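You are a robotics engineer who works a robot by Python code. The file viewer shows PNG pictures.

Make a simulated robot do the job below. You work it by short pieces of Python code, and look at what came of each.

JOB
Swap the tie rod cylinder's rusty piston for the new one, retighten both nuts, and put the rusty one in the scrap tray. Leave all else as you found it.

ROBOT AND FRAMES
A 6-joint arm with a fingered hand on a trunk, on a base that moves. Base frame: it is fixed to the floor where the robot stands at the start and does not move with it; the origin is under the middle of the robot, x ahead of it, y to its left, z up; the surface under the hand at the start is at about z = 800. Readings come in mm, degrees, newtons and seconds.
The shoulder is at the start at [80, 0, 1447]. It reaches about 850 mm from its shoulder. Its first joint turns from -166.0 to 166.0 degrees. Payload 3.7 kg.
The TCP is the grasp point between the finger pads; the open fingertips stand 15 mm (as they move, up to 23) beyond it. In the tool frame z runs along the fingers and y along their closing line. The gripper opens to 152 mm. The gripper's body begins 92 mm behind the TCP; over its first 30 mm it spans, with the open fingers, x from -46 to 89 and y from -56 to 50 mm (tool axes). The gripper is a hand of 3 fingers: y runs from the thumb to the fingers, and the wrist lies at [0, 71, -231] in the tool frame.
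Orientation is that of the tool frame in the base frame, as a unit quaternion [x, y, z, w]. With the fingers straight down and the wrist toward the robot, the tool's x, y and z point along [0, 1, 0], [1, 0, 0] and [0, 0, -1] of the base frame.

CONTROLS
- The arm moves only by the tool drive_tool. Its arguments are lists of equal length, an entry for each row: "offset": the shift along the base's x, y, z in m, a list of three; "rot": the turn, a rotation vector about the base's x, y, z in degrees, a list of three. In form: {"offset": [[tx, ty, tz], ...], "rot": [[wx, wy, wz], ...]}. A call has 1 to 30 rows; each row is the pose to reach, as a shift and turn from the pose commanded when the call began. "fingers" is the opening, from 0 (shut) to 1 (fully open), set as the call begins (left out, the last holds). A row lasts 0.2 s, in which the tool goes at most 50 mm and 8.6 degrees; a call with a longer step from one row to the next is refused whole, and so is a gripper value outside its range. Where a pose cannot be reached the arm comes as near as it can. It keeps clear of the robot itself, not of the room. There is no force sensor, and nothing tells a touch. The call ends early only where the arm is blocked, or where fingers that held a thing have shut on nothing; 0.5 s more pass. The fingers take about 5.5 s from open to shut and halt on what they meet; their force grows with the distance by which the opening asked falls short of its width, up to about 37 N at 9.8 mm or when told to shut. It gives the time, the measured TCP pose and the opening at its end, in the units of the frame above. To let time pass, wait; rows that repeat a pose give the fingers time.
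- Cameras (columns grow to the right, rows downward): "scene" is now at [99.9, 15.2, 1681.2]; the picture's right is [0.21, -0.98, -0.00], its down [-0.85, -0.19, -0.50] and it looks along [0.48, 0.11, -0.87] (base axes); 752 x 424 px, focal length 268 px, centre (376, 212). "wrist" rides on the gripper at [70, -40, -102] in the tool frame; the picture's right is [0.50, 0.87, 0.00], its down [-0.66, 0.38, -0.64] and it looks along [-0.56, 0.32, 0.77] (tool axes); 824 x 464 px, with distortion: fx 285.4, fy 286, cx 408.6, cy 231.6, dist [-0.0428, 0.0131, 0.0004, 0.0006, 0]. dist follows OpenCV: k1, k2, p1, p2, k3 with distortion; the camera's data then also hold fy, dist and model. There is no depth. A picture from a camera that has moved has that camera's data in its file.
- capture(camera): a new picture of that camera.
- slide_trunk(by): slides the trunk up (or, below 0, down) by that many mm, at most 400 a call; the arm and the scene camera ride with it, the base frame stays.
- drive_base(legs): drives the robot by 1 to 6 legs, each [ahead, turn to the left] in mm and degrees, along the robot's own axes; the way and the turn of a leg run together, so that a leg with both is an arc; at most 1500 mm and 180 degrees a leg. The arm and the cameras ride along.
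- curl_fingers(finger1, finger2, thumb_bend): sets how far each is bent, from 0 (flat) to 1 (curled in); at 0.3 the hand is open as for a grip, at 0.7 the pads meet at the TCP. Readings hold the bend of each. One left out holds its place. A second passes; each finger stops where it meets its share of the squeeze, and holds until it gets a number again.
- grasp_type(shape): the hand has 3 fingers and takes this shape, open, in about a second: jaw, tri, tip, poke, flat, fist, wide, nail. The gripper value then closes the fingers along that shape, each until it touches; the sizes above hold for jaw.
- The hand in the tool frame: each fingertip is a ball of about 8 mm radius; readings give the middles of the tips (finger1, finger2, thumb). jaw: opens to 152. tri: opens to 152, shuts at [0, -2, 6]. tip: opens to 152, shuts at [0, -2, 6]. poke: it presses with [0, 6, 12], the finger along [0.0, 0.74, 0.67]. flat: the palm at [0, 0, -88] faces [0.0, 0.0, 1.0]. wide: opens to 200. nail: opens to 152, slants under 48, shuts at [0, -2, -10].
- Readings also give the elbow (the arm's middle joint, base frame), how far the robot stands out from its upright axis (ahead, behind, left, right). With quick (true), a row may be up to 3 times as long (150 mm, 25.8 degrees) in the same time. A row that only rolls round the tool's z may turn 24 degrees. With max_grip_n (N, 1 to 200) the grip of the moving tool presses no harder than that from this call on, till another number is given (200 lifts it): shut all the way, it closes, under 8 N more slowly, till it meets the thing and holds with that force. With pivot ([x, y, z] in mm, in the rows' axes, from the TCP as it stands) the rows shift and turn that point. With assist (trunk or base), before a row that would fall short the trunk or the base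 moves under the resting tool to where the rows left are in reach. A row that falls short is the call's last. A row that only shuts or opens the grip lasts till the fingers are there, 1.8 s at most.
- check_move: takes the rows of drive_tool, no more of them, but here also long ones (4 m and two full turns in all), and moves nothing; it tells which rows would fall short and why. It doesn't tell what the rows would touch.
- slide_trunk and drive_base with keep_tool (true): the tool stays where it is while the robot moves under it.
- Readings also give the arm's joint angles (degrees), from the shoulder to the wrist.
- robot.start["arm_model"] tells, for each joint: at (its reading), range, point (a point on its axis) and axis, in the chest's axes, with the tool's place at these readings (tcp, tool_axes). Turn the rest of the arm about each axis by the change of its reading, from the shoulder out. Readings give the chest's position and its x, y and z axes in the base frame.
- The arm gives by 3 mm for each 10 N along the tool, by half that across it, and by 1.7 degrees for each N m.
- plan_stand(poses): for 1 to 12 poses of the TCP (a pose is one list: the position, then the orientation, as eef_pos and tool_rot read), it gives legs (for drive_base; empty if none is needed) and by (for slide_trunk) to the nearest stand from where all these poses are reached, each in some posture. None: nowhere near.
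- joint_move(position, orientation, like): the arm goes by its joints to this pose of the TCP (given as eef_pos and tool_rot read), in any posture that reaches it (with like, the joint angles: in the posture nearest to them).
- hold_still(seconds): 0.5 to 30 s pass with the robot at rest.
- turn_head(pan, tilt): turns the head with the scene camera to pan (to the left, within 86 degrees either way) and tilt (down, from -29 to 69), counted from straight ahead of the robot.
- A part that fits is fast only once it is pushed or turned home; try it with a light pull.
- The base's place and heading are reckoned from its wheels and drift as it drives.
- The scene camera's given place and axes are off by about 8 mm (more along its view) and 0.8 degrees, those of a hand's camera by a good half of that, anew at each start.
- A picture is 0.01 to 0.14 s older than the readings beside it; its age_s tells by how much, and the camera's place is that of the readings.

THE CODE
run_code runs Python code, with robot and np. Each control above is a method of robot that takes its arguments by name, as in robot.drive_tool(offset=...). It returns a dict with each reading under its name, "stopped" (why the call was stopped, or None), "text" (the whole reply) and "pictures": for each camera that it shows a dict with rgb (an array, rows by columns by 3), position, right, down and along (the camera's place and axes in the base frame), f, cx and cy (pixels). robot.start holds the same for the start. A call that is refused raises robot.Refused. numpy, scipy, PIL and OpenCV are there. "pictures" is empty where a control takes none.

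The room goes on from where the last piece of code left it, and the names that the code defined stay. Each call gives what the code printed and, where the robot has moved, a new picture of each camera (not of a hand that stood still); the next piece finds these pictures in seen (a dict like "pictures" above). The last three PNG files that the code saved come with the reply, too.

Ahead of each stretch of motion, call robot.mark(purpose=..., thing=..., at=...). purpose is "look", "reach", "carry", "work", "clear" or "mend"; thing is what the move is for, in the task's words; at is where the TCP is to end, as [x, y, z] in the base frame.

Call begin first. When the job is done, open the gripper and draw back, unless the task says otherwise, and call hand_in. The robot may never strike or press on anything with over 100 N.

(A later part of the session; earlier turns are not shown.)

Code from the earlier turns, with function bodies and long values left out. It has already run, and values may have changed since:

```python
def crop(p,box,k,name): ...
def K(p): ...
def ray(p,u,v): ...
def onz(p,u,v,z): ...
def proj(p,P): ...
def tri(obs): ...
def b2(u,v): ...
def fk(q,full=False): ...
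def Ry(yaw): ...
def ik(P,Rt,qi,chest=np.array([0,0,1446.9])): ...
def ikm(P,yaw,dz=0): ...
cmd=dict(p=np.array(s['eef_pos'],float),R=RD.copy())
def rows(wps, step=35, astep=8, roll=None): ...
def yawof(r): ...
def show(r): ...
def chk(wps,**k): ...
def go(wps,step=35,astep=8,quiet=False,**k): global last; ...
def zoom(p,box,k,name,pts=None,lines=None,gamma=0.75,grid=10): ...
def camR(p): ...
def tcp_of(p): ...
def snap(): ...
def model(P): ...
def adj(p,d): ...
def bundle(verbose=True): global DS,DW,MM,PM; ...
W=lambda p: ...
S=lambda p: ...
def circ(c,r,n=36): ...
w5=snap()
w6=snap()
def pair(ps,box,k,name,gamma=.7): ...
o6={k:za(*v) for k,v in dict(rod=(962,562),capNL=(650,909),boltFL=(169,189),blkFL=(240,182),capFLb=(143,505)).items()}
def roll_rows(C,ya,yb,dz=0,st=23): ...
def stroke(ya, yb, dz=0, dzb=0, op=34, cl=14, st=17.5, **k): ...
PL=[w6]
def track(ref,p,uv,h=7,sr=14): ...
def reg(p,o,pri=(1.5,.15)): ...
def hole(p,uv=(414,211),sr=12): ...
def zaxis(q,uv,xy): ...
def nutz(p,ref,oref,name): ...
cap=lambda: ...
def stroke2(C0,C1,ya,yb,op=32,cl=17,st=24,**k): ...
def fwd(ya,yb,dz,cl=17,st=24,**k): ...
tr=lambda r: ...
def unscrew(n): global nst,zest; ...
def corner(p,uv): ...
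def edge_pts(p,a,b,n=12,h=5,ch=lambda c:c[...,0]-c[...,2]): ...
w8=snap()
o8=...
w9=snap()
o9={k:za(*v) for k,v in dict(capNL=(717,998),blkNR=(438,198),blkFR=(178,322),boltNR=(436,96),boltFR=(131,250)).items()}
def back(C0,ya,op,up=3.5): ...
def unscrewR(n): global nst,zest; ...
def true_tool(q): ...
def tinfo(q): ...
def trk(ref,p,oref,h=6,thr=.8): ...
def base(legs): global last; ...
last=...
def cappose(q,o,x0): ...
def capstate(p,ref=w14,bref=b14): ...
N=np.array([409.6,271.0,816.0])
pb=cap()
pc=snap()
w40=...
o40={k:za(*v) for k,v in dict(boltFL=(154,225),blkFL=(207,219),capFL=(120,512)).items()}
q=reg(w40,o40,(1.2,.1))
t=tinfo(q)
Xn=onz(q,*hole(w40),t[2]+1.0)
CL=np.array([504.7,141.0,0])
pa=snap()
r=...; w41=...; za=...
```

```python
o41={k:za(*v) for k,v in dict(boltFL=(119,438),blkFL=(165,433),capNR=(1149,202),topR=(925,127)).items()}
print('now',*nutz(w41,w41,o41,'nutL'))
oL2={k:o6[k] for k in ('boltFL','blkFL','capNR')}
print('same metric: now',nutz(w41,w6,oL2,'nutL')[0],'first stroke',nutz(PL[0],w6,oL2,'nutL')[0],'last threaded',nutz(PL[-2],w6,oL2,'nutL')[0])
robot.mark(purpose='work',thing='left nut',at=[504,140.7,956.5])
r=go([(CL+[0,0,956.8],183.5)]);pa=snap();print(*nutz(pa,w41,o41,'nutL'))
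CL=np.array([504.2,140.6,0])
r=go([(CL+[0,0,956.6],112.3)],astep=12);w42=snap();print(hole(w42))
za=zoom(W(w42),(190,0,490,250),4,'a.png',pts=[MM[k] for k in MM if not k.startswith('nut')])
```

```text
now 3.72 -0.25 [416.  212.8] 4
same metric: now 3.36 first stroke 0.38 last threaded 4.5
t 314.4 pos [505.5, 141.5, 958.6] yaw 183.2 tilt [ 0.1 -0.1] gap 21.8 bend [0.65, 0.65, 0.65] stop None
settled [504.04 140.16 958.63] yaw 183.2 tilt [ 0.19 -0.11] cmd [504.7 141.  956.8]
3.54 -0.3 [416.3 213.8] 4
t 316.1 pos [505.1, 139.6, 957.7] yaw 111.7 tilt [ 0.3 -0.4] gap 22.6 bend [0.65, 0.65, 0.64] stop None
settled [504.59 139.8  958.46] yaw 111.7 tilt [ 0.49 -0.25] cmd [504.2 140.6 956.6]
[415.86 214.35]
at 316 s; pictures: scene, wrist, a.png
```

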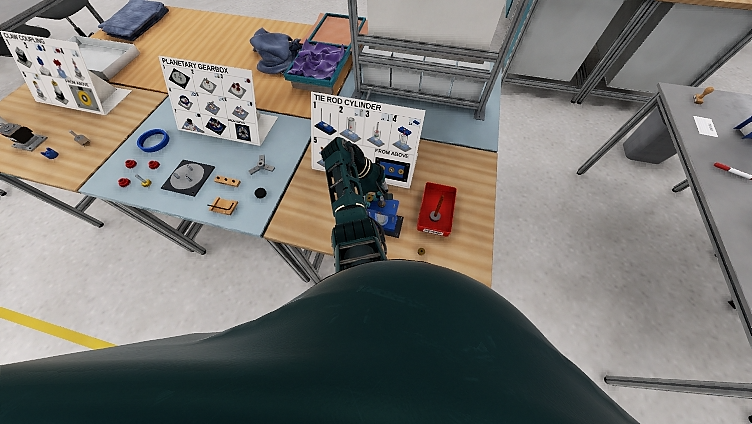

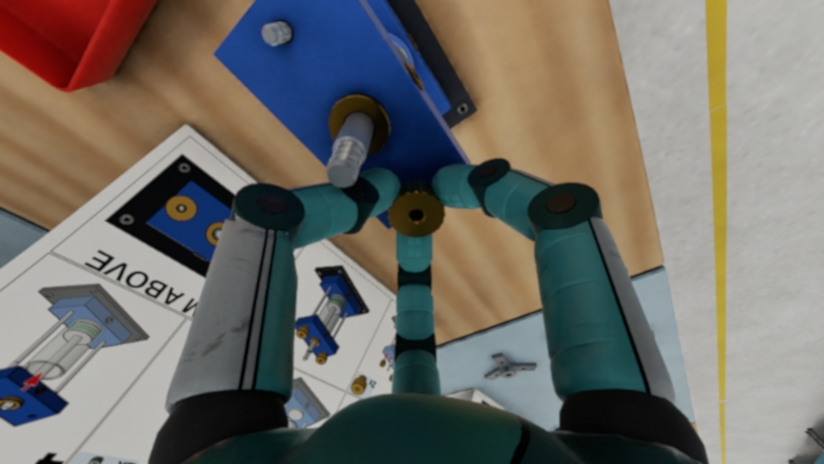

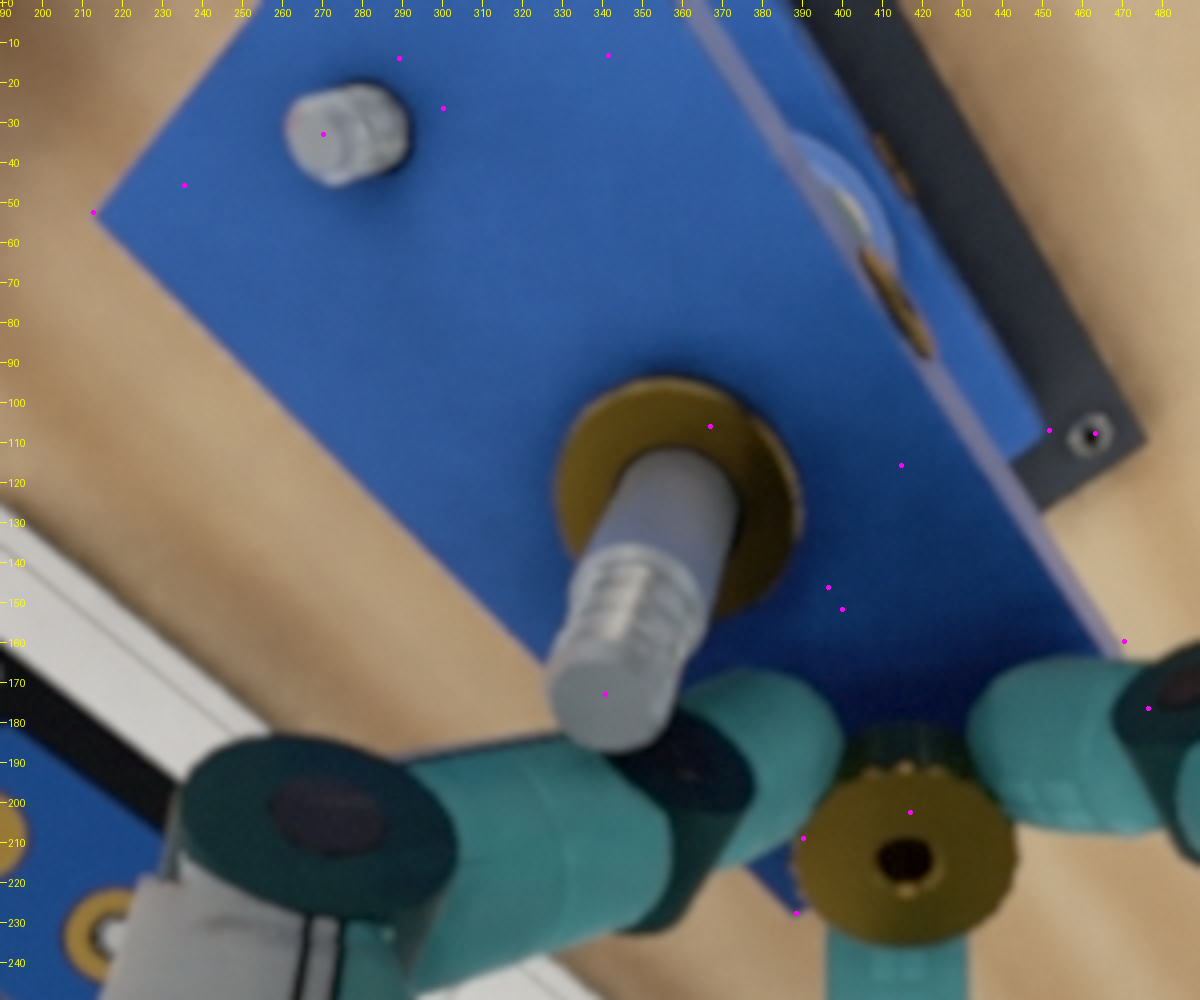

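```python
o42={k:za(*v) for k,v in dict(boltNL=(1090,435),blkNL=(1044,433),capFR=(95,216),topR=(317,137)).items()}
print(*nutz(w42,w42,o42,'nutL'))
from scipy.ndimage import map_coordinates
def rim(p,zrise,rs=(12.5,12.9,13.3)):
    q=W(p);c=onz(q,*hole(p),PM['zn']+zrise);a=np.radians(np.arange(0,360,1.))
    g=p['rgb'][...,0].astype(float);out=[]
    for r_ in rs:
        uv=proj(q,c+np.stack([r_*np.cos(a),r_*np.sin(a),0*a],1));out.append(map_coordinates(g,uv[:,::-1].T,order=1))
    s_=np.mean(out,0)
    from scipy.ndimage import gaussian_filter1d
    return s_-gaussian_filter1d(s_,7,mode='wrap')
def phase(p,zrise,N=20):
    s_=rim(p,zrise);a=np.radians(np.arange(360.));az=np.arctan2(-p['along'][1],-p['along'][0])
    w=np.clip(np.cos(np.clip(np.angle(np.exp(1j*(a-az)))*1.6,-np.pi/2,np.pi/2)),0,None)
    f=(s_*w*np.exp(1j*N*a)).sum()/w.sum();return round(np.degrees(np.angle(f))/N%(360/N),1),round(abs(f),1)
SO=[];SH=[w42];zest=3.4;nst=1
def screw(n,C,ya,yb,ra,oa,rb,ob,name,zb=955.7,grip=18,cl=15,dz=-.9,st=24):
    global nst,zest
    for i in range(n):
        r0=back(C+[0,0,zb+max(zest,.6)],ya,max(42,last['finger_gap']+16))
        if np.linalg.norm(np.array(r0['eef_pos'])-cmd['p'])>3.5: print('off',r0['eef_pos']);break
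        SO.append(cap());m0=nutz(SO[-1],ra,oa,name)
        r=fwd(ya,yb,dz if zest>1.2 else 0,cl=cl,st=st,max_grip_n=grip);nst+=1
        SH.append(cap());m=nutz(SH[-1],rb,ob,name)
        print(r['clock'],nst,'open',tr(r0).min(),*m0,phase(SO[-1],zest),'| held',*m,phase(SH[-1],zest),r['finger_gap'],'yaw %.1f'%yawof(r),round(cmd['p'][2]-r['eef_pos'][2],1))
        zest=max(0,.6*(zest-.2)+.2*(m0[0]-.2)+.2*m[0])
        if r['stopped'] or r0['stopped']: break
    pair(SO[-3:],(375,165,455,245),6,'a.png')
argL=(CL,183.5,112.3,w41,o41,w42,o42,'nutL')
screw(5,*argL)
print([(N,np.mean([phase(p,3,N)[1] for p in SO]).round(1)) for N in range(16,27)])
```

```text
4.74 0.32 [415.9 214.3] 4
320.8 2 open 28.3 3.61 -0.3 [415.2 213.1] 4 (np.float64(0.0), np.float64(3.9)) | held 4.67 0.51 [414.3 214.3] 4 (np.float64(4.0), np.float64(1.9)) 25.6 yaw 112.0 -0.1
325.0 3 open 28.6 3.21 -0.39 [414.7 211.1] 4 (np.float64(5.1), np.float64(3.7)) | held 4.14 0.52 [414.8 213.7] 4 (np.float64(1.0), np.float64(1.8)) 24.6 yaw 112.1 0.3
329.5 4 open 28.8 3.12 -0.41 [414.9 212.7] 4 (np.float64(1.3), np.float64(3.5)) | held 4.22 0.3 [414.8 214.3] 4 (np.float64(1.8), np.float64(2.5)) 25.0 yaw 111.8 0.1
333.6 5 open 28.8 3.11 -0.17 [415.5 213.2] 4 (np.float64(3.3), np.float64(4.1)) | held 3.79 0.21 [414.5 214.4] 4 (np.float64(8.7), np.float64(2.4)) 25.4 yaw 112.0 1.4
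338.5 6 open 28.5 2.76 -0.37 [414.9 211.3] 4 (np.float64(9.0), np.float64(3.0)) | held 3.61 0.17 [414.  214.1] 4 (np.float64(5.9), np.float64(2.3)) 24.8 yaw 112.1 0.4
[(16, np.float64(1.8)), (17, np.float64(2.6)), (18, np.float64(3.4)), (19, np.float64(3.8)), (20, np.float64(3.8)), (21, np.float64(3.4)), (22, np.float64(2.7)), (23, np.float64(2.1)), (24, np.float64(1.6)), (25, np.float64(1.3)), (26, np.float64(1.0))]
at 339 s; pictures: scene, wrist, a.png
```

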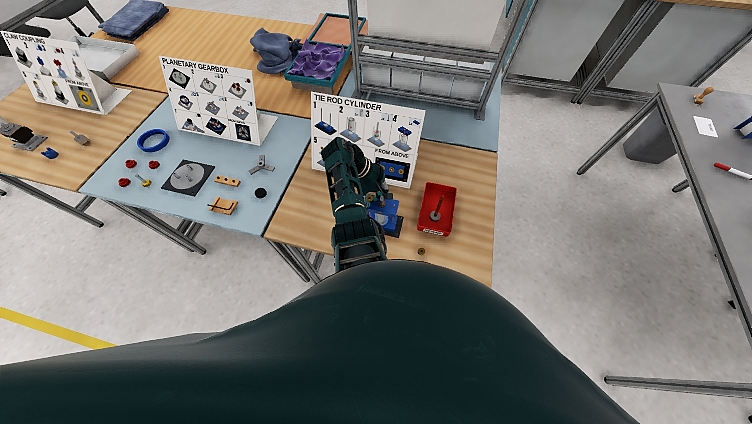

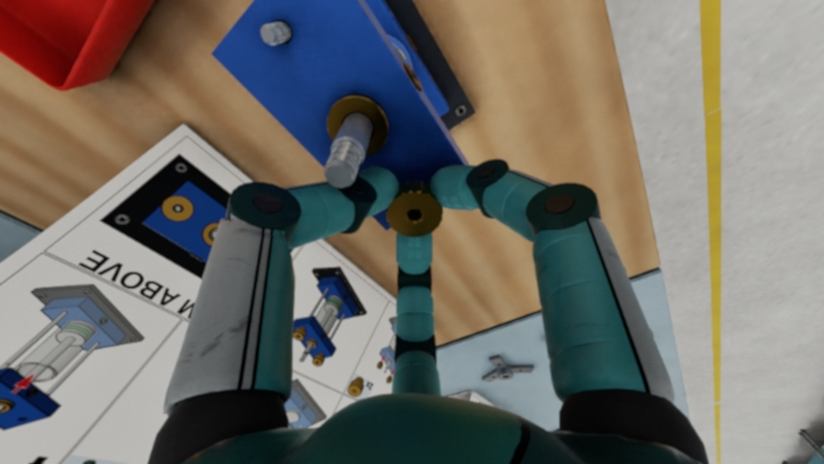

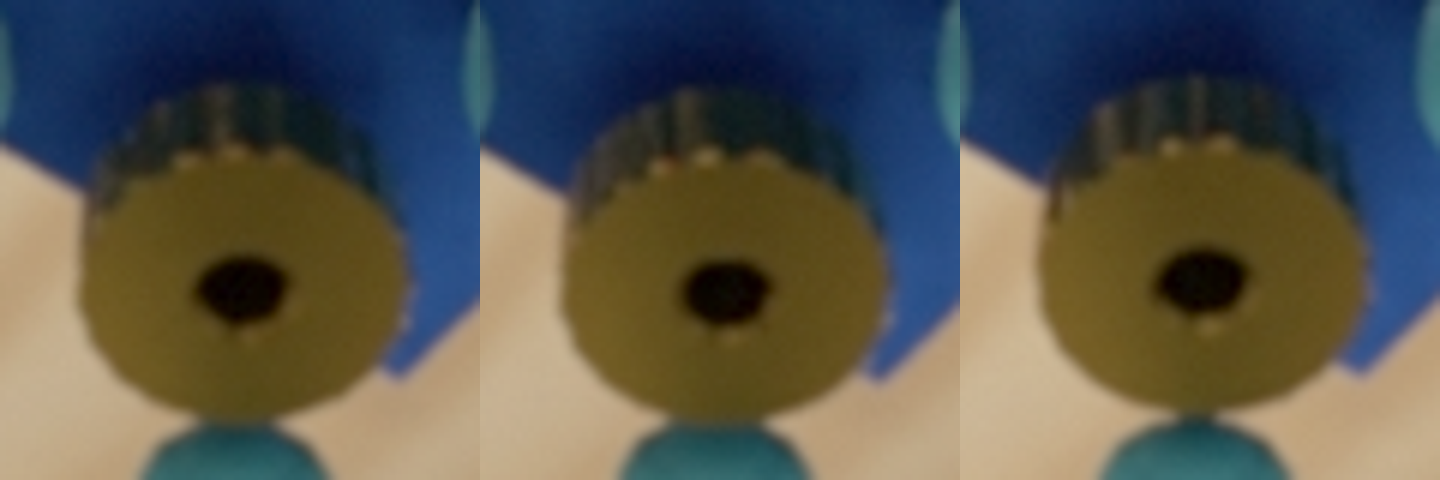

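```python
def screw(n,C,ya,yb,ra,oa,rb,ob,name,zb=955.7,grip=18,cl=15,dz=-.6,st=24,b0=0,b1=0):
    global nst,zest
    for i in range(n):
        r0=back(C+[0,0,zb+max(zest,.8)],ya,max(42,last['finger_gap']+16))
        if np.linalg.norm(np.array(r0['eef_pos'])-cmd['p'])>3.5: print('off',r0['eef_pos']);break
        SO.append(cap());m0=nutz(SO[-1],ra,oa,name)
        r=fwd(ya,yb,dz if zest>1.4 else 0,cl=cl,st=st,max_grip_n=grip);nst+=1
        SH.append(cap());m=nutz(SH[-1],rb,ob,name)
        print(r['clock'],nst,'open',tr(r0).min(),*m0,*phase(SO[-1],zest),'| held',*m,*phase(SH[-1],zest),r['finger_gap'],'yaw %.1f'%yawof(r),round(cmd['p'][2]-r['eef_pos'][2],1))
        zest=max(0,.6*(zest-.2)+.2*(m0[0]-b0-.2)+.2*(m[0]-b1))
        if r['stopped'] or r0['stopped']: break
    pair(SO[-3:],(375,165,455,245),6,'a.png')
zest=2.55
screw(10,*argL,b1=1.1);print(zest)
```

```text
343.3 7 open 28.5 2.42 -0.21 [413.6 213.6] 4 6.5 3.3 | held 3.67 0.39 [414.2 215.1] 4 7.4 3.2 24.8 yaw 111.9 1.9
348.1 8 open 28.2 1.94 -0.27 [414.  212.8] 4 8.3 3.8 | held 3.36 0.32 [413.8 215.3] 4 14.3 3.0 25.2 yaw 112.1 -0.4
353.3 9 open 28.7 2.12 -0.18 [415.  213.9] 4 14.6 5.0 | held 3.35 0.44 [414.6 214.4] 4 12.0 3.5 25.5 yaw 112.4 1.9
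358.8 10 open 28.5 1.77 -0.11 [413.7 213. ] 4 12.1 3.3 | held 3.04 0.58 [414.8 214.5] 4 14.4 3.3 21.0 yaw 112.4 0.7
364.2 11 open 28.5 1.59 -0.32 [413.7 214. ] 4 14.7 4.2 | held 2.96 0.36 [414.2 215.1] 4 1.1 4.0 23.6 yaw 112.3 1.1
369.3 12 open 28.6 1.38 -0.17 [413.4 213.7] 4 3.1 2.9 | held 2.7 0.58 [414.3 214.6] 4 0.3 2.2 26.0 yaw 112.0 -0.4
374.2 13 open 28.5 1.13 -0.26 [414.4 213.4] 4 17.9 3.4 | held 2.38 0.3 [414.6 214.4] 4 0.8 2.4 22.2 yaw 112.3 0.7
379.4 14 open 28.8 1.02 -0.18 [413.7 212.9] 4 2.5 3.1 | held 2.38 0.44 [414.6 213.5] 4 8.3 3.6 22.7 yaw 111.9 0.4
383.9 15 open 28.4 0.63 -0.3 [414.1 213.9] 4 7.7 3.5 | held 2.07 0.44 [414.  214.4] 4 5.8 3.2 24.6 yaw 111.8 0.6
389.0 16 open 28.1 0.56 -0.26 [413.5 213.4] 4 5.2 4.9 | held 2.12 0.45 [414.3 214.4] 4 6.6 2.8 23.2 yaw 112.3 0.5
0.6096969953279998
at 389 s; pictures: scene, wrist, a.png
```

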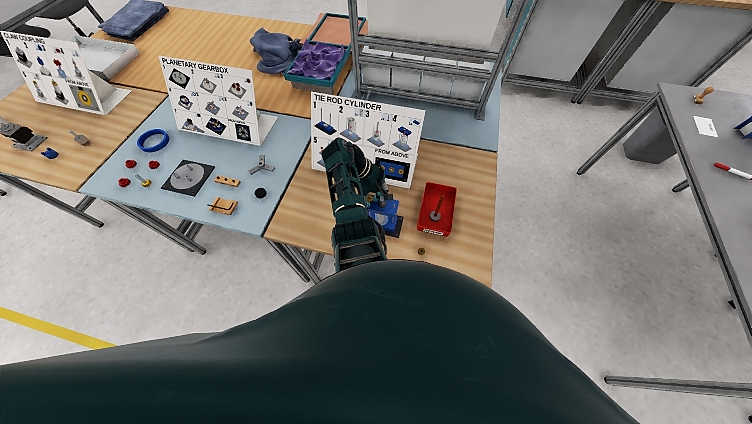

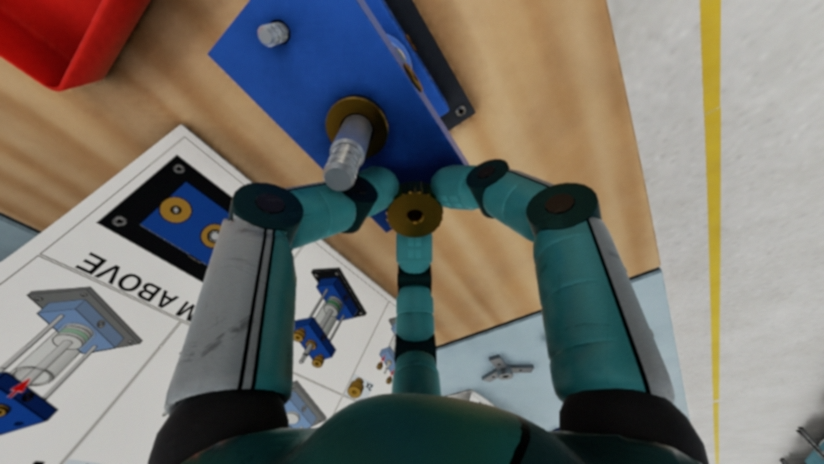

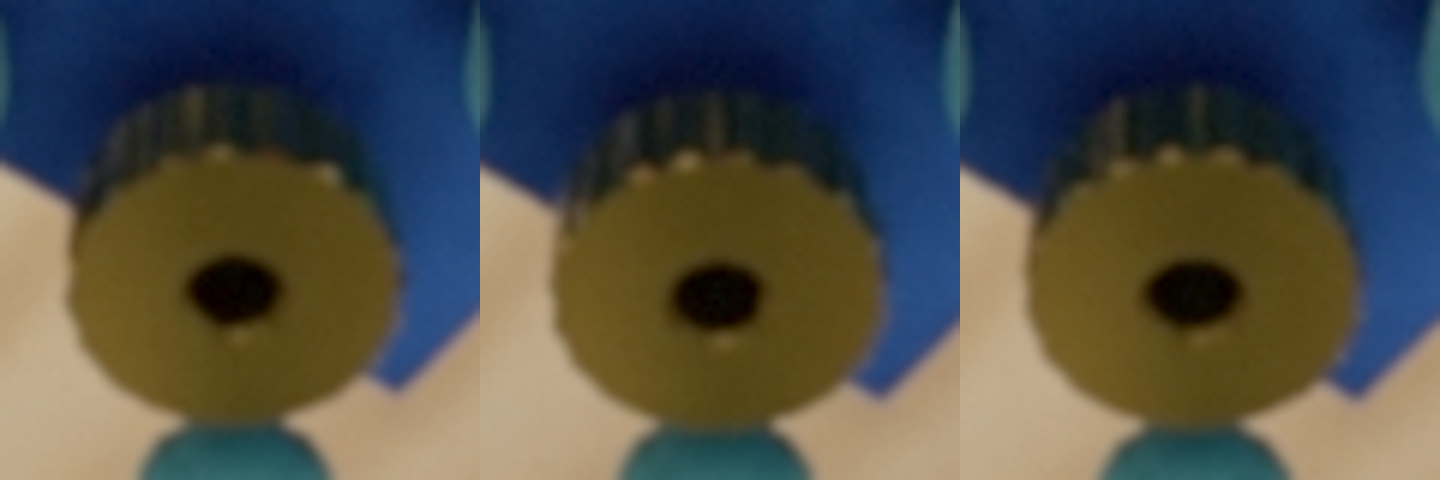

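```python
print([nutz(p,w6,oL2,'nutL')[0] for p in PL[:4]],[nutz(p,w6,oL2,'nutL')[0] for p in SO[-4:]])
oo={k:v for k,v in o42.items() if k!='topR'}
print([nutz(p,w42,oo,'nutL') for p in (w5,)],[nutz(p,w42,oo,'nutL')[0] for p in SH[-4:]])
pair([w5,SH[-1]],(365,160,465,260),7,'a.png');pair([PL[0],SO[-1]],(365,160,465,260),7,'b.png')
```

```text
[np.float64(0.38), np.float64(0.78), np.float64(0.91), np.float64(1.1)] [np.float64(0.96), np.float64(0.94), np.float64(0.45), np.float64(0.51)]
[(np.float64(0.86), np.float64(0.28), array([413.7, 212.1]), 3)] [np.float64(2.31), np.float64(2.47), np.float64(2.1), np.float64(1.94)]
at 389 s; pictures: a.png, b.png
```

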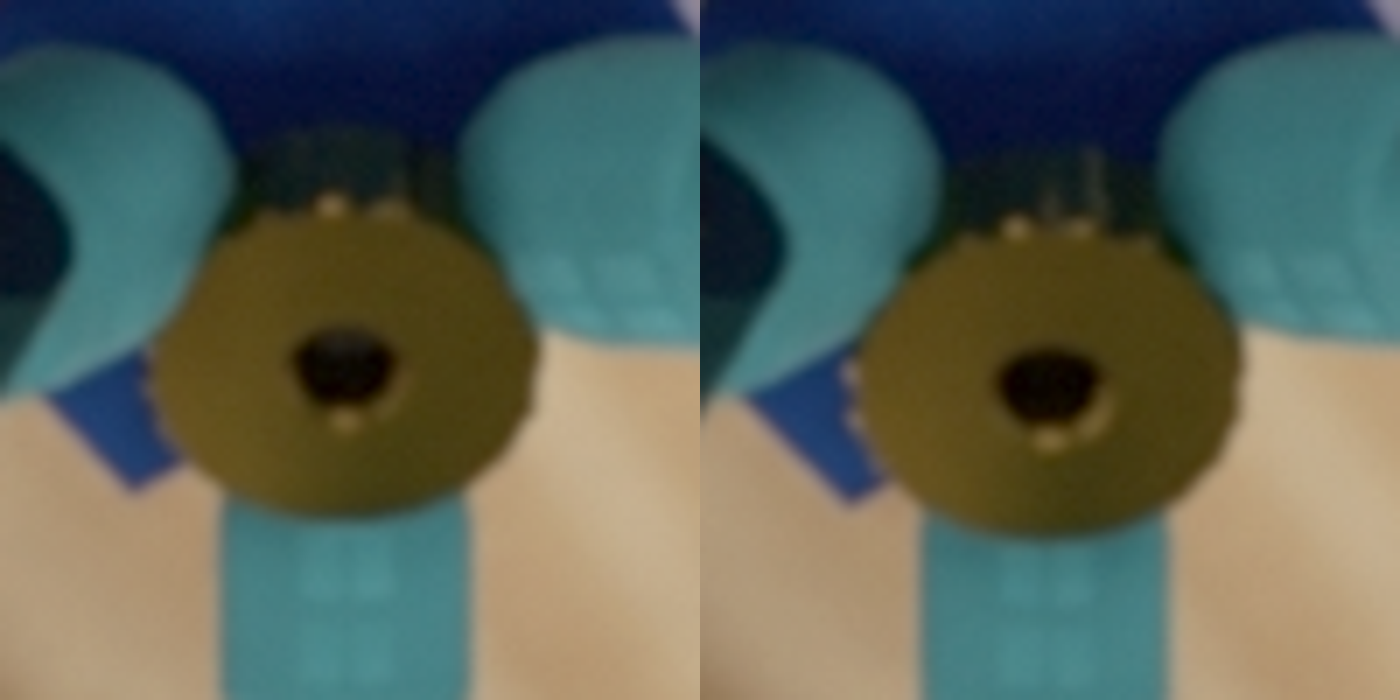

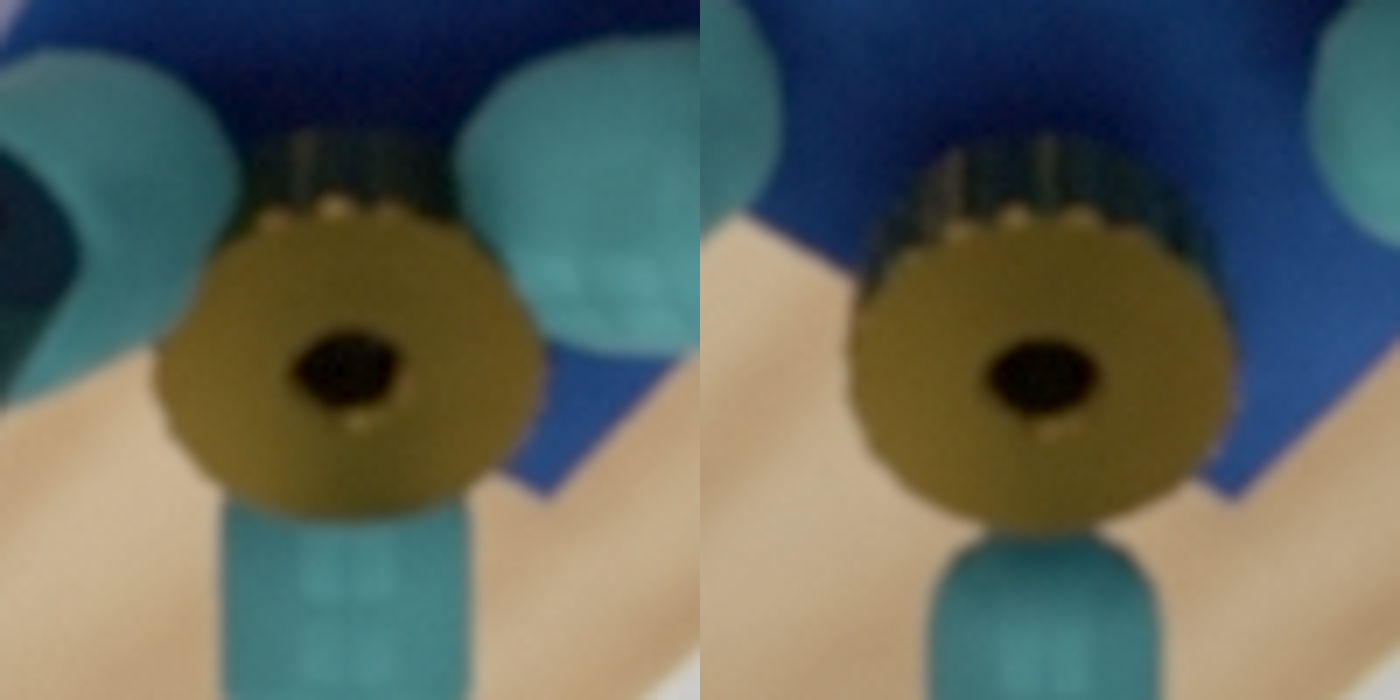

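```python
robot.mark(purpose='clear',thing='left nut',at=[504,140.6,1012])
C=cmd['p'].copy()
r=go([(C,cmd['R']),(C+[0,0,6],116),(CL+[0,0,1012],125)],fingers=42/152,step=26)
robot.mark(purpose='reach',thing='right nut',at=[416,-60,816])
r=go([([470,90,1016],124),([425,-35,975],121),([416,-58,910],120),([416,-60,842],120,23)],step=40);w43=snap()
h=hole(w43,(414,182));X=onz(W(w43),*h,817.5);print(h,X,X-tcp_of(w43)[0])
```

```text
t 391.2 pos [504.8, 140.9, 1012.4] yaw 124.9 tilt [-0.1 -0. ] gap 43.4 bend [0.59, 0.59, 0.59] stop None
t 393.8 pos [416.5, -60.3, 842.6] yaw 119.8 tilt [ 0.  -0.1] gap 43.3 bend [0.59, 0.59, 0.59] stop None
settled [416.83 -60.03 841.51] yaw 119.8 tilt [ 0.06 -0.03] cmd [416. -60. 842.]
[412.04 181.24] [416.61 -61.34 817.5 ] [ -0.22  -1.31 -24.01]
at 394 s; pictures: scene, wrist
```

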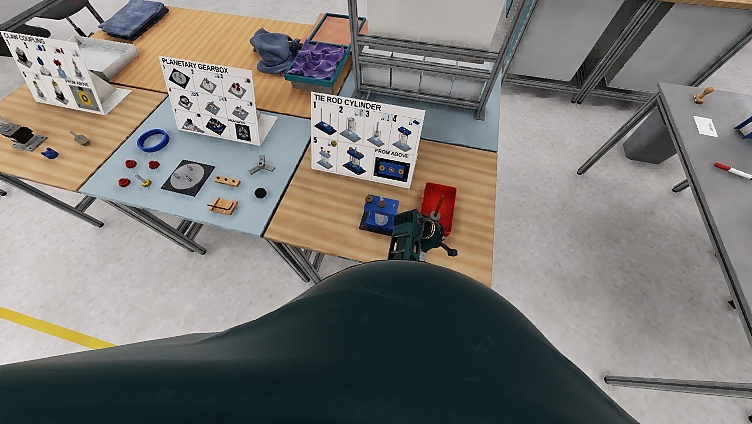

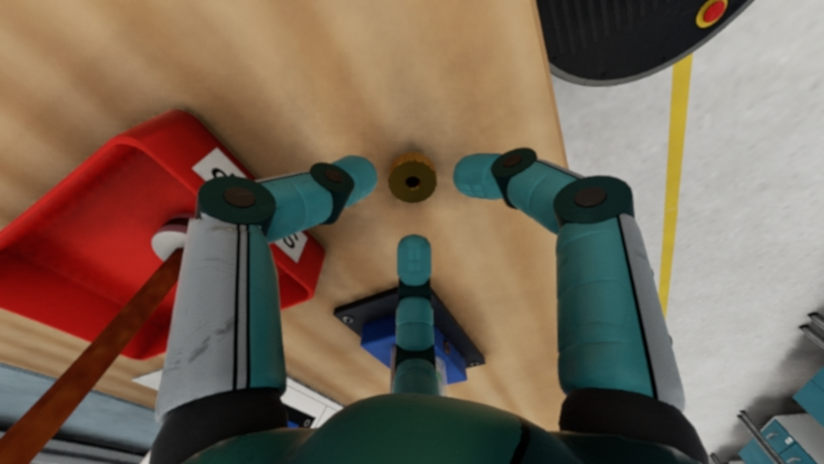

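```python
N=np.array([415.9,-61.0,816.2])
r=go([(N+[0,0,6],120),(N,120)],step=10,fingers=36/152);pa=snap();print(hole(pa))
r=go([(N,120)],fingers=15/152,max_grip_n=18);pb=cap();print(hole(pb),r['fingertips'])
robot.mark(purpose='carry',thing='right nut',at=[500,57,960])
r=go([(N+[0,0,8],120),(N+[0,0,30],120)],step=22);pc=snap();print(hole(pc))
pair([pa,pb,pc],(365,160,465,260),5,'a.png')
if 20<r['finger_gap']<28 and abs(hole(pc)[1]-213)<3:
    r=go([([418,-58,920],120),([438,-38,975],121),([490,38,992],123),([500.3,56.8,988],123),([500.3,56.8,979],123)],step=34);w44=snap();print(hole(w44))
    za=zoom(W(w44),(335,30,535,310),4,'b.png',pts=[MM[k] for k in MM if k!='nutR'])
```

```text
t 394.8 pos [415.7, -61.1, 817.9] yaw 119.8 tilt [-0.1 -0.3] gap 34.9 bend [0.63, 0.63, 0.61] stop None
settled [416.79 -61.23 817.19] yaw 119.9 tilt [ 0.12 -0.16] cmd [415.9 -61.  816.2]
[413.05 211.76]
t 396.0 pos [415.8, -61.0, 817.8] yaw 119.8 tilt [-0.1 -0.3] gap 23.0 bend [0.65, 0.65, 0.64] stop None
[414.35 213.45] [[16.9, 9.2, 6.0], [-16.2, 9.3, 3.8], [-0.3, -18.3, 5.6]]
t 397.0 pos [417.7, -60.3, 846.6] yaw 119.8 tilt [-0.1 -0.3] gap 23.1 bend [0.65, 0.65, 0.64] stop None
settled [417.03 -60.9  845.59] yaw 119.8 tilt [-0.04 -0.14] cmd [415.9 -61.  846.2]
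[414.46 213.33]
t 399.4 pos [500.0, 57.5, 979.3] yaw 122.8 tilt [-0.  -0.4] gap 22.6 bend [0.65, 0.65, 0.64] stop None
settled [500.86  56.72 979.49] yaw 122.7 tilt [ 0.01 -0.26] cmd [500.3  56.8 979. ]
[414.13 213.44]
at 399 s; pictures: scene, wrist, a.png, b.png
```

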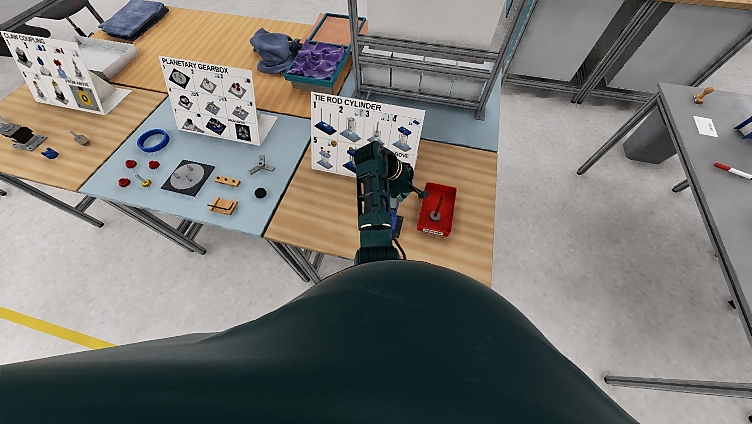

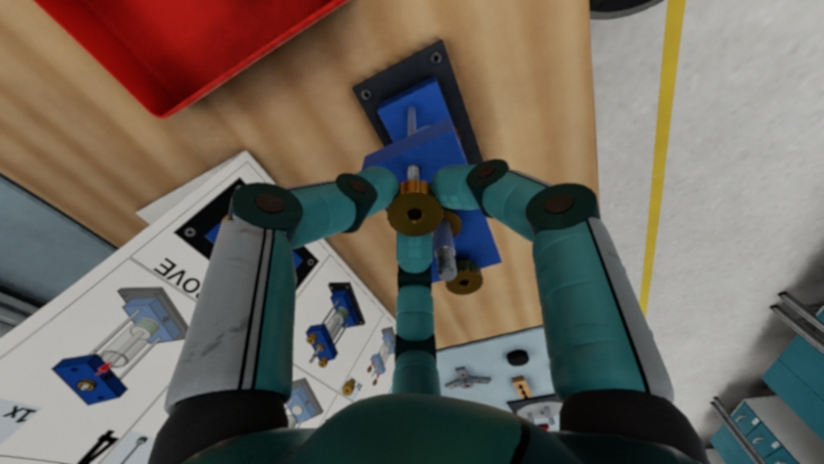

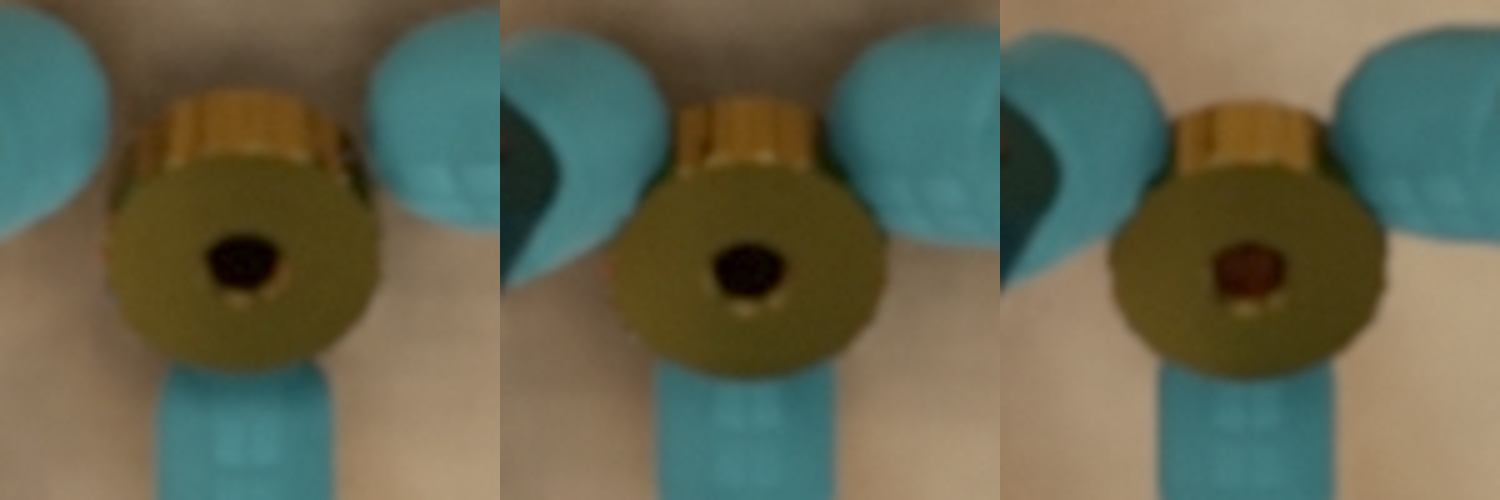

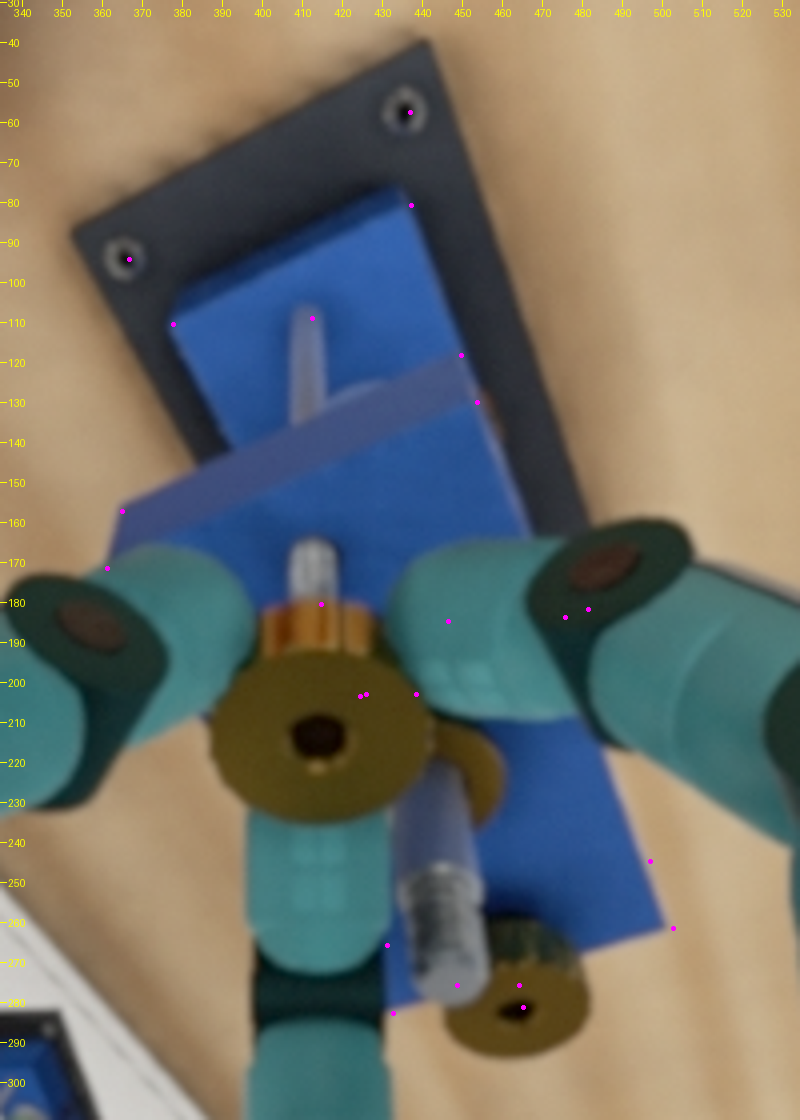

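```python
o44={k:za(*v) for k,v in dict(boltNR=(405,112),boltFR=(125,259),blkNR=(409,204),blkFR=(169,325),capNL=(667,928),capFRb=(118,508),capNRb=(457,353)).items()}
q=reg(w44,o44,(1.2,.1));t=tinfo(q)
Xn=onz(q,*hole(w44),t[2]+.7);foot=onz(q,413.0,169.0,PM['zc']);print('nut',Xn,'model rod',MM['topR'],'seen rod foot',foot)
d=(MM['topR']+foot)/2-Xn;CR2=np.r_[cmd['p'][:2]+np.clip(d[:2],-1.5,1.5),0];print(CR2)
r=go([(CR2+[0,0,973],123.5),(CR2+[0,0,964],123.5,2.3)]);pa=snap();print(hole(pa))
if (r['eef_pos'][2]+tcp_of(pa)[0][2])/2<966 and abs(hole(pa)[1]-213.4)<1.5:
    r=go([(CR2+[0,0,957.5],123.5,2.2)]);w45=snap();print(hole(w45),*nutz(w45,w9,o9,'nutR'))
```

```text
true tcp [500.24  57.29 979.75] yaw 122.79 tilt [-0.02 -0.27] minus cmd [-0.06  0.49  0.75]
nut [500.58  58.55 980.45] model rod [499.77  56.87 953.24] seen rod foot [499.8   56.89 940.74]
[499.5  55.3   0. ]
t 400.9 pos [500.5, 55.1, 964.7] yaw 123.4 tilt [ 0.1 -0.2] gap 22.6 bend [0.65, 0.65, 0.64] stop None
settled [500.39  55.5  966.48] yaw 123.4 tilt [ 0.3  -0.17] cmd [499.5  55.3 964. ]
[414.2  214.02]
t 402.0 pos [499.8, 56.4, 957.4] yaw 123.4 tilt [ 0.  -0.1] gap 23.2 bend [0.66, 0.65, 0.64] stop None
settled [498.92  56.32 959.04] yaw 123.3 tilt [ 0.02 -0.14] cmd [499.5  55.3 957.5]
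[414.29 215.01] 3.97 -0.28 [414.3 215. ] 5
at 402 s; pictures: scene, wrist
```

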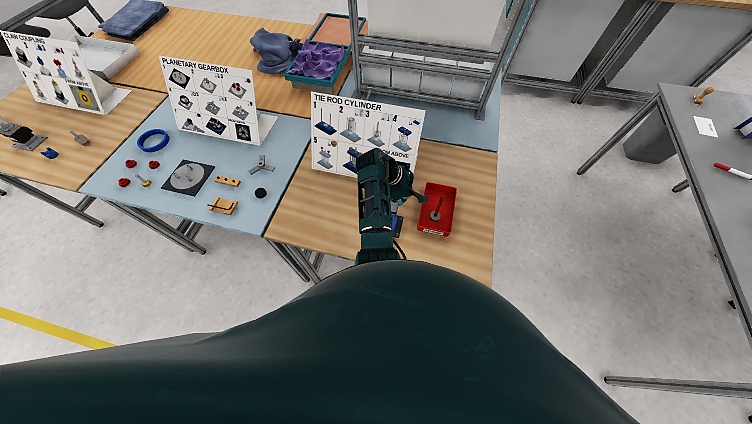

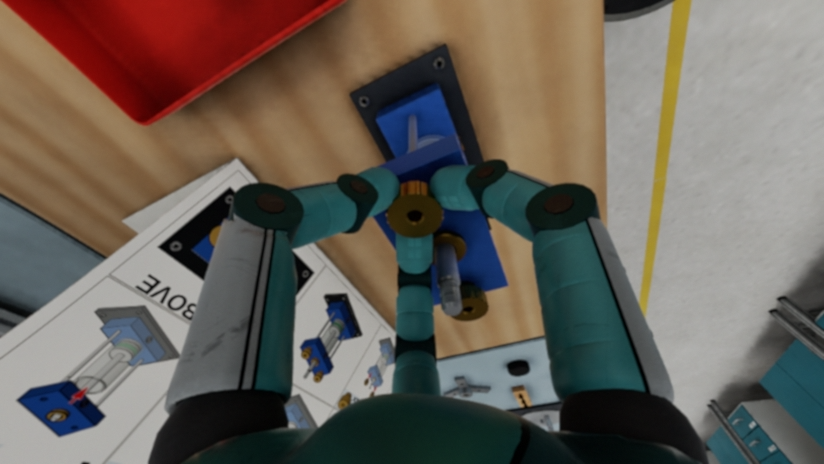

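```python
robot.mark(purpose='work',thing='right nut',at=[499.7,56,956.5])
CR2=np.array([499.7,55.9,0])
r=go([(CR2+[0,0,957.0],53)],astep=12);pa=snap();print(*nutz(pa,w8,o8,'nutR'))
SOL,SHL=SO,SH;SO=[];SH=[pa];zest=3.5;nst=1
argR=(CR2,123.5,53,w9,o9,w8,o8,'nutR')
print('seat refs',nutz(w9,w9,o9,'nutR')[0],nutz(w8,w8,o8,'nutR')[0])
screw(5,*argR,b0=.2,b1=.3);print(zest)
```

```text
t 403.8 pos [499.3, 56.7, 957.2] yaw 52.4 tilt [-0.4 -0.1] gap 23.2 bend [0.65, 0.65, 0.64] stop None
settled [499.87  56.13 958.78] yaw 52.5 tilt [-0.2  -0.21] cmd [499.7  55.9 957. ]
4.83 -0.11 [414.8 215.7] 7
seat refs -0.02 -0.14
409.0 2 open 29.1 3.53 -0.47 [412.9 215.5] 5 11.3 2.2 | held 4.99 -0.07 [414.  216.7] 7 7.6 1.5 21.7 yaw 52.5 0.7
413.6 3 open 28.5 3.29 -0.31 [412.6 215.5] 5 16.4 1.7 | held 4.58 -0.09 [415.  217.3] 7 14.0 1.2 24.5 yaw 52.4 0.1
417.9 4 open 28.8 2.97 -0.33 [413.1 214.6] 5 2.0 2.1 | held 4.14 -0.22 [413.8 216.5] 7 14.4 0.8 21.6 yaw 52.6 1.7
422.3 5 open 28.8 3.12 -0.4 [412.8 214.4] 5 3.6 2.2 | held 4.44 -0.04 [413.7 215.9] 7 0.4 0.9 24.3 yaw 52.6 1.1
426.7 6 open 28.5 2.92 -0.18 [414.1 214.4] 5 7.6 3.6 | held 4.0 -0.1 [413.8 217.1] 7 0.8 0.9 23.8 yaw 52.8 0.8
3.0366464
at 427 s; pictures: scene, wrist, a.png
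```

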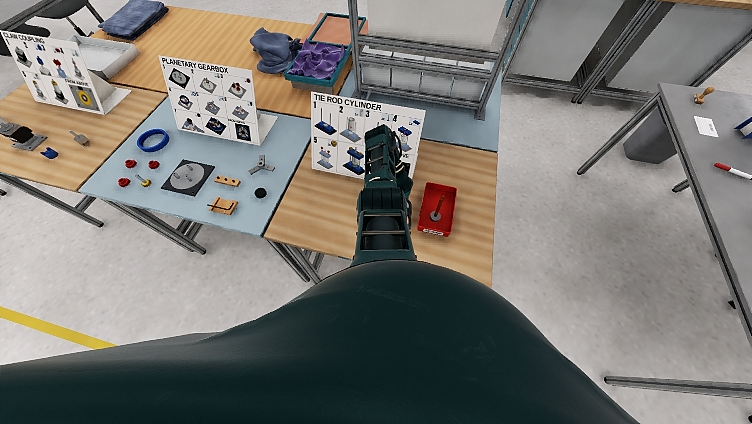

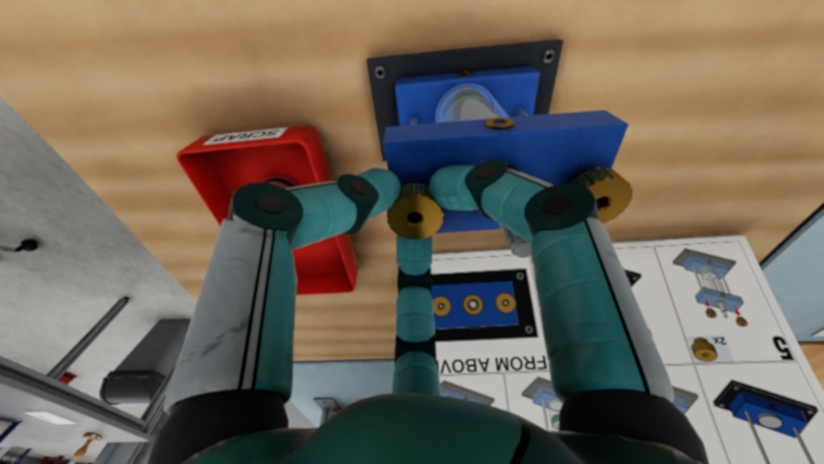

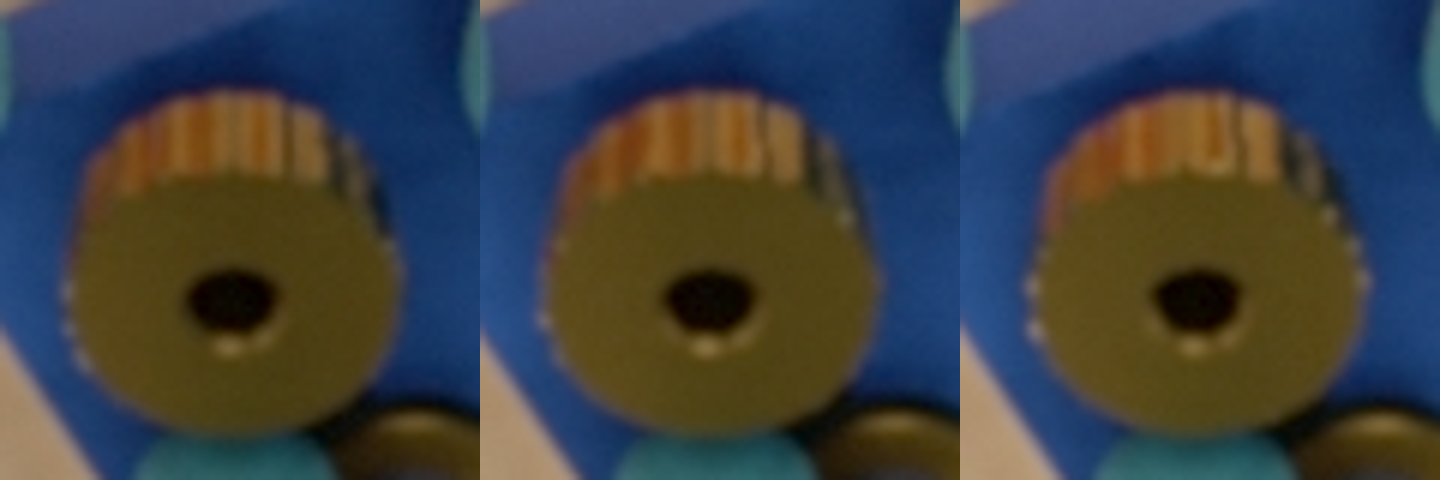

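```python
zest=2.75;CR2[:2]=[499.9,56.0]
screw(12,*argR,b0=0,b1=1.3,zb=956.8);print(zest)
```

```text
430.8 7 open 27.8 2.62 -0.23 [413.4 212.4] 5 9.6 2.1 | held 4.04 -0.33 [412.8 214.2] 7 3.5 1.8 24.1 yaw 52.7 1.0
435.1 8 open 28.4 2.68 -0.31 [414.4 211.8] 5 10.5 1.7 | held 3.79 -0.05 [414.3 214.8] 7 6.9 2.1 21.5 yaw 52.8 0.6
439.5 9 open 29.0 2.41 -0.12 [412.8 212.6] 5 14.4 2.0 | held 3.02 -0.38 [413.6 213.6] 7 12.1 2.0 21.7 yaw 52.6 0.2
444.0 10 open 28.4 2.01 -0.32 [412.8 212.8] 5 2.0 1.8 | held 3.46 -0.29 [413.  214.1] 7 11.0 1.6 25.1 yaw 52.4 0.0
448.8 11 open 28.9 2.04 -0.12 [413.9 212.2] 5 0.5 2.7 | held 2.87 -0.28 [413.6 214.4] 7 13.4 2.2 24.2 yaw 52.6 1.0
453.3 12 open 28.7 1.78 -0.35 [413.9 211.1] 5 4.3 0.9 | held 2.51 -0.28 [413.4 213.1] 7 2.5 1.4 24.8 yaw 52.4 -0.2
457.7 13 open 28.8 1.67 -0.3 [414.3 214.2] 5 10.1 1.8 | held 2.48 -0.3 [413.9 215.3] 7 17.0 3.1 26.9 yaw 52.4 0.9
462.1 14 open 29.0 1.5 -0.35 [413.8 213.8] 5 6.8 2.3 | held 2.43 -0.16 [414.2 214.8] 7 1.5 2.5 20.8 yaw 52.4 1.5
466.4 15 open 28.6 1.26 -0.19 [413.8 213.6] 5 9.0 2.0 | held 2.6 -0.28 [413.7 215.2] 7 6.7 1.8 24.8 yaw 52.6 0.8
470.7 16 open 28.1 1.14 -0.08 [414.  213.4] 5 14.2 3.0 | held 1.79 -0.11 [413.7 215.7] 7 5.7 1.2 24.1 yaw 52.9 1.2
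475.1 17 open 28.6 0.62 -0.14 [413.7 213. ] 5 15.1 3.0 | held 1.83 -0.43 [413.6 214.3] 7 8.8 3.5 23.6 yaw 52.4 1.0
479.3 18 open 28.3 0.97 -0.08 [413.7 213.3] 5 17.5 1.5 | held 2.04 -0.23 [413.9 214.8] 7 13.3 2.5 25.1 yaw 52.7 1.7
0.5078868929331201
at 479 s; pictures: scene, wrist, a.png
```

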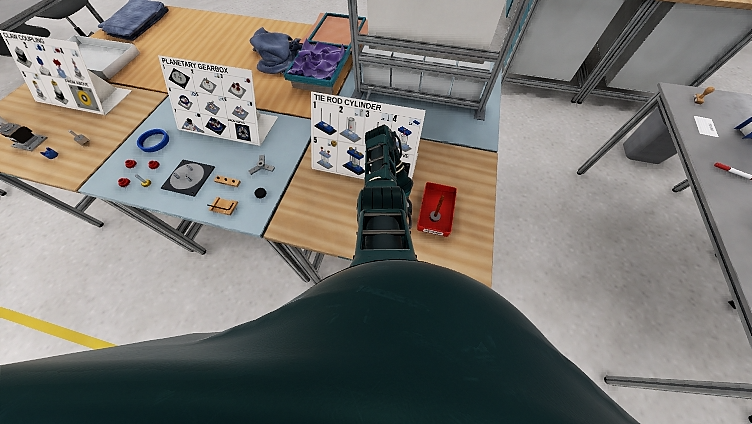

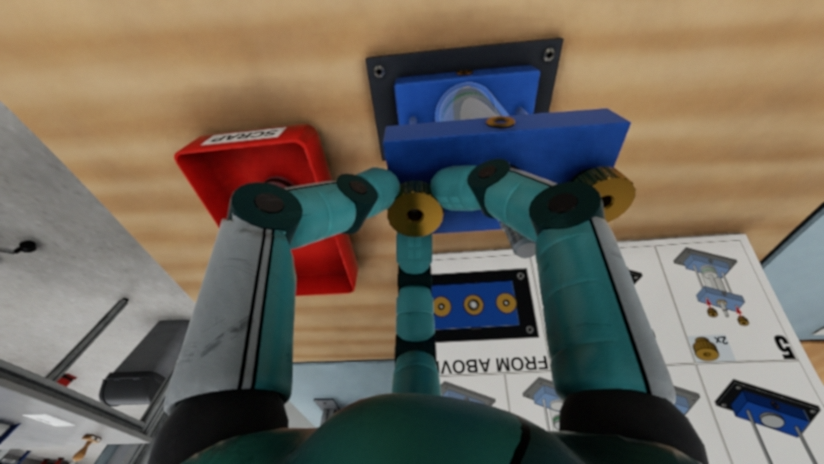

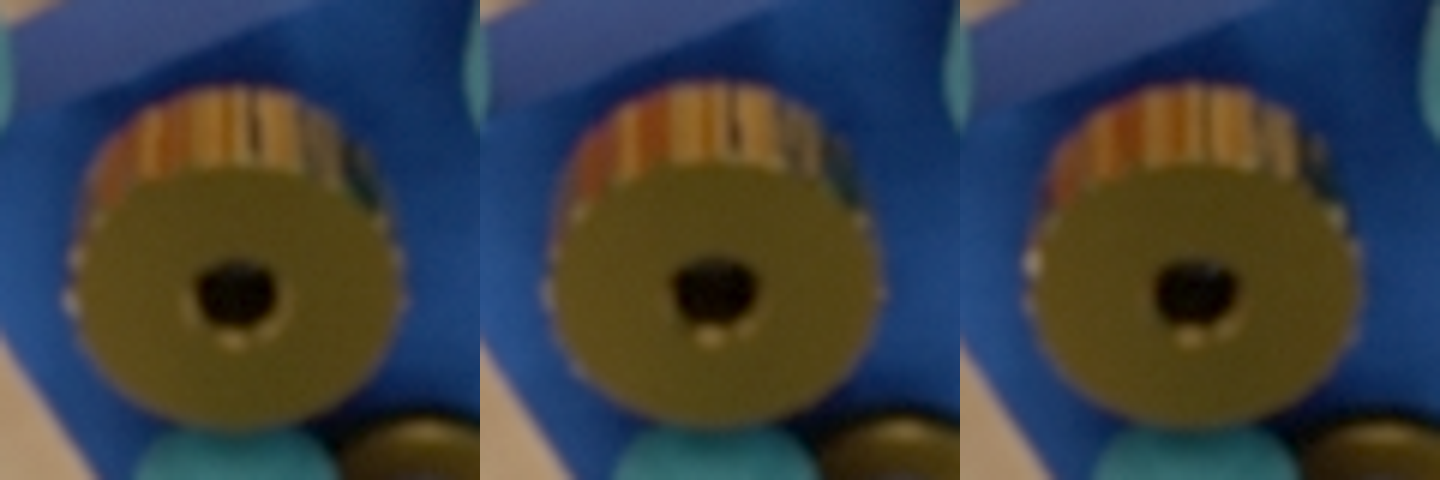

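```python
def final(n,C,ya,yb,ra,oa,name,z,grip,first=True,cl=14):
    global nst
    def ob():
        r0=back(C+[0,0,z],ya,max(42,last['finger_gap']+16))
        assert np.linalg.norm(np.array(r0['eef_pos'])-cmd['p'])<3.5
        SO.append(cap());print('  open',tr(r0).min(),*nutz(SO[-1],ra,oa,name),'phase',*phase(SO[-1],.2),'yaw %.1f'%yawof(r0))
    if first: ob()
    for i in range(n):
        r=fwd(ya,yb,0,cl=cl,st=13,max_grip_n=grip);nst+=1;SH.append(cap())
        print(r['clock'],nst,'held',hole(SH[-1]),*phase(SH[-1],.2),r['finger_gap'],'yaw %.1f'%yawof(r),r['eef_pos'])
        if r['stopped']: break
        ob()
        d=(phase(SO[-1],.2)[0]-phase(SO[-2],.2)[0])%18;print('  change',round(d,1))
        if not 6<d<15: break
    pair(SO[-4:],(375,165,455,245),5,'a.png')
final(3,CR2,123.5,60.5,w9,o9,'nutR',957.4,18)
```

```text
open 28.3 -0.02 -0.32 [413.1 213. ] 5 phase 4.3 1.5 yaw 123.4
484.2 19 held [413.11 215.91] 5.7 0.7 21.9 yaw 60.3 [498.9, 57.3, 955.7]
  open 28.6 0.35 -0.25 [412.8 212.7] 5 phase 14.8 1.3 yaw 123.5
  change 10.5
489.0 20 held [414.34 212.91] 14.6 1.7 20.9 yaw 60.1 [498.9, 56.8, 955.9]
  open 28.9 0.14 -0.42 [413.5 211.2] 5 phase 1.0 1.8 yaw 123.4
  change 4.2
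at 491 s; pictures: scene, wrist, a.png
```

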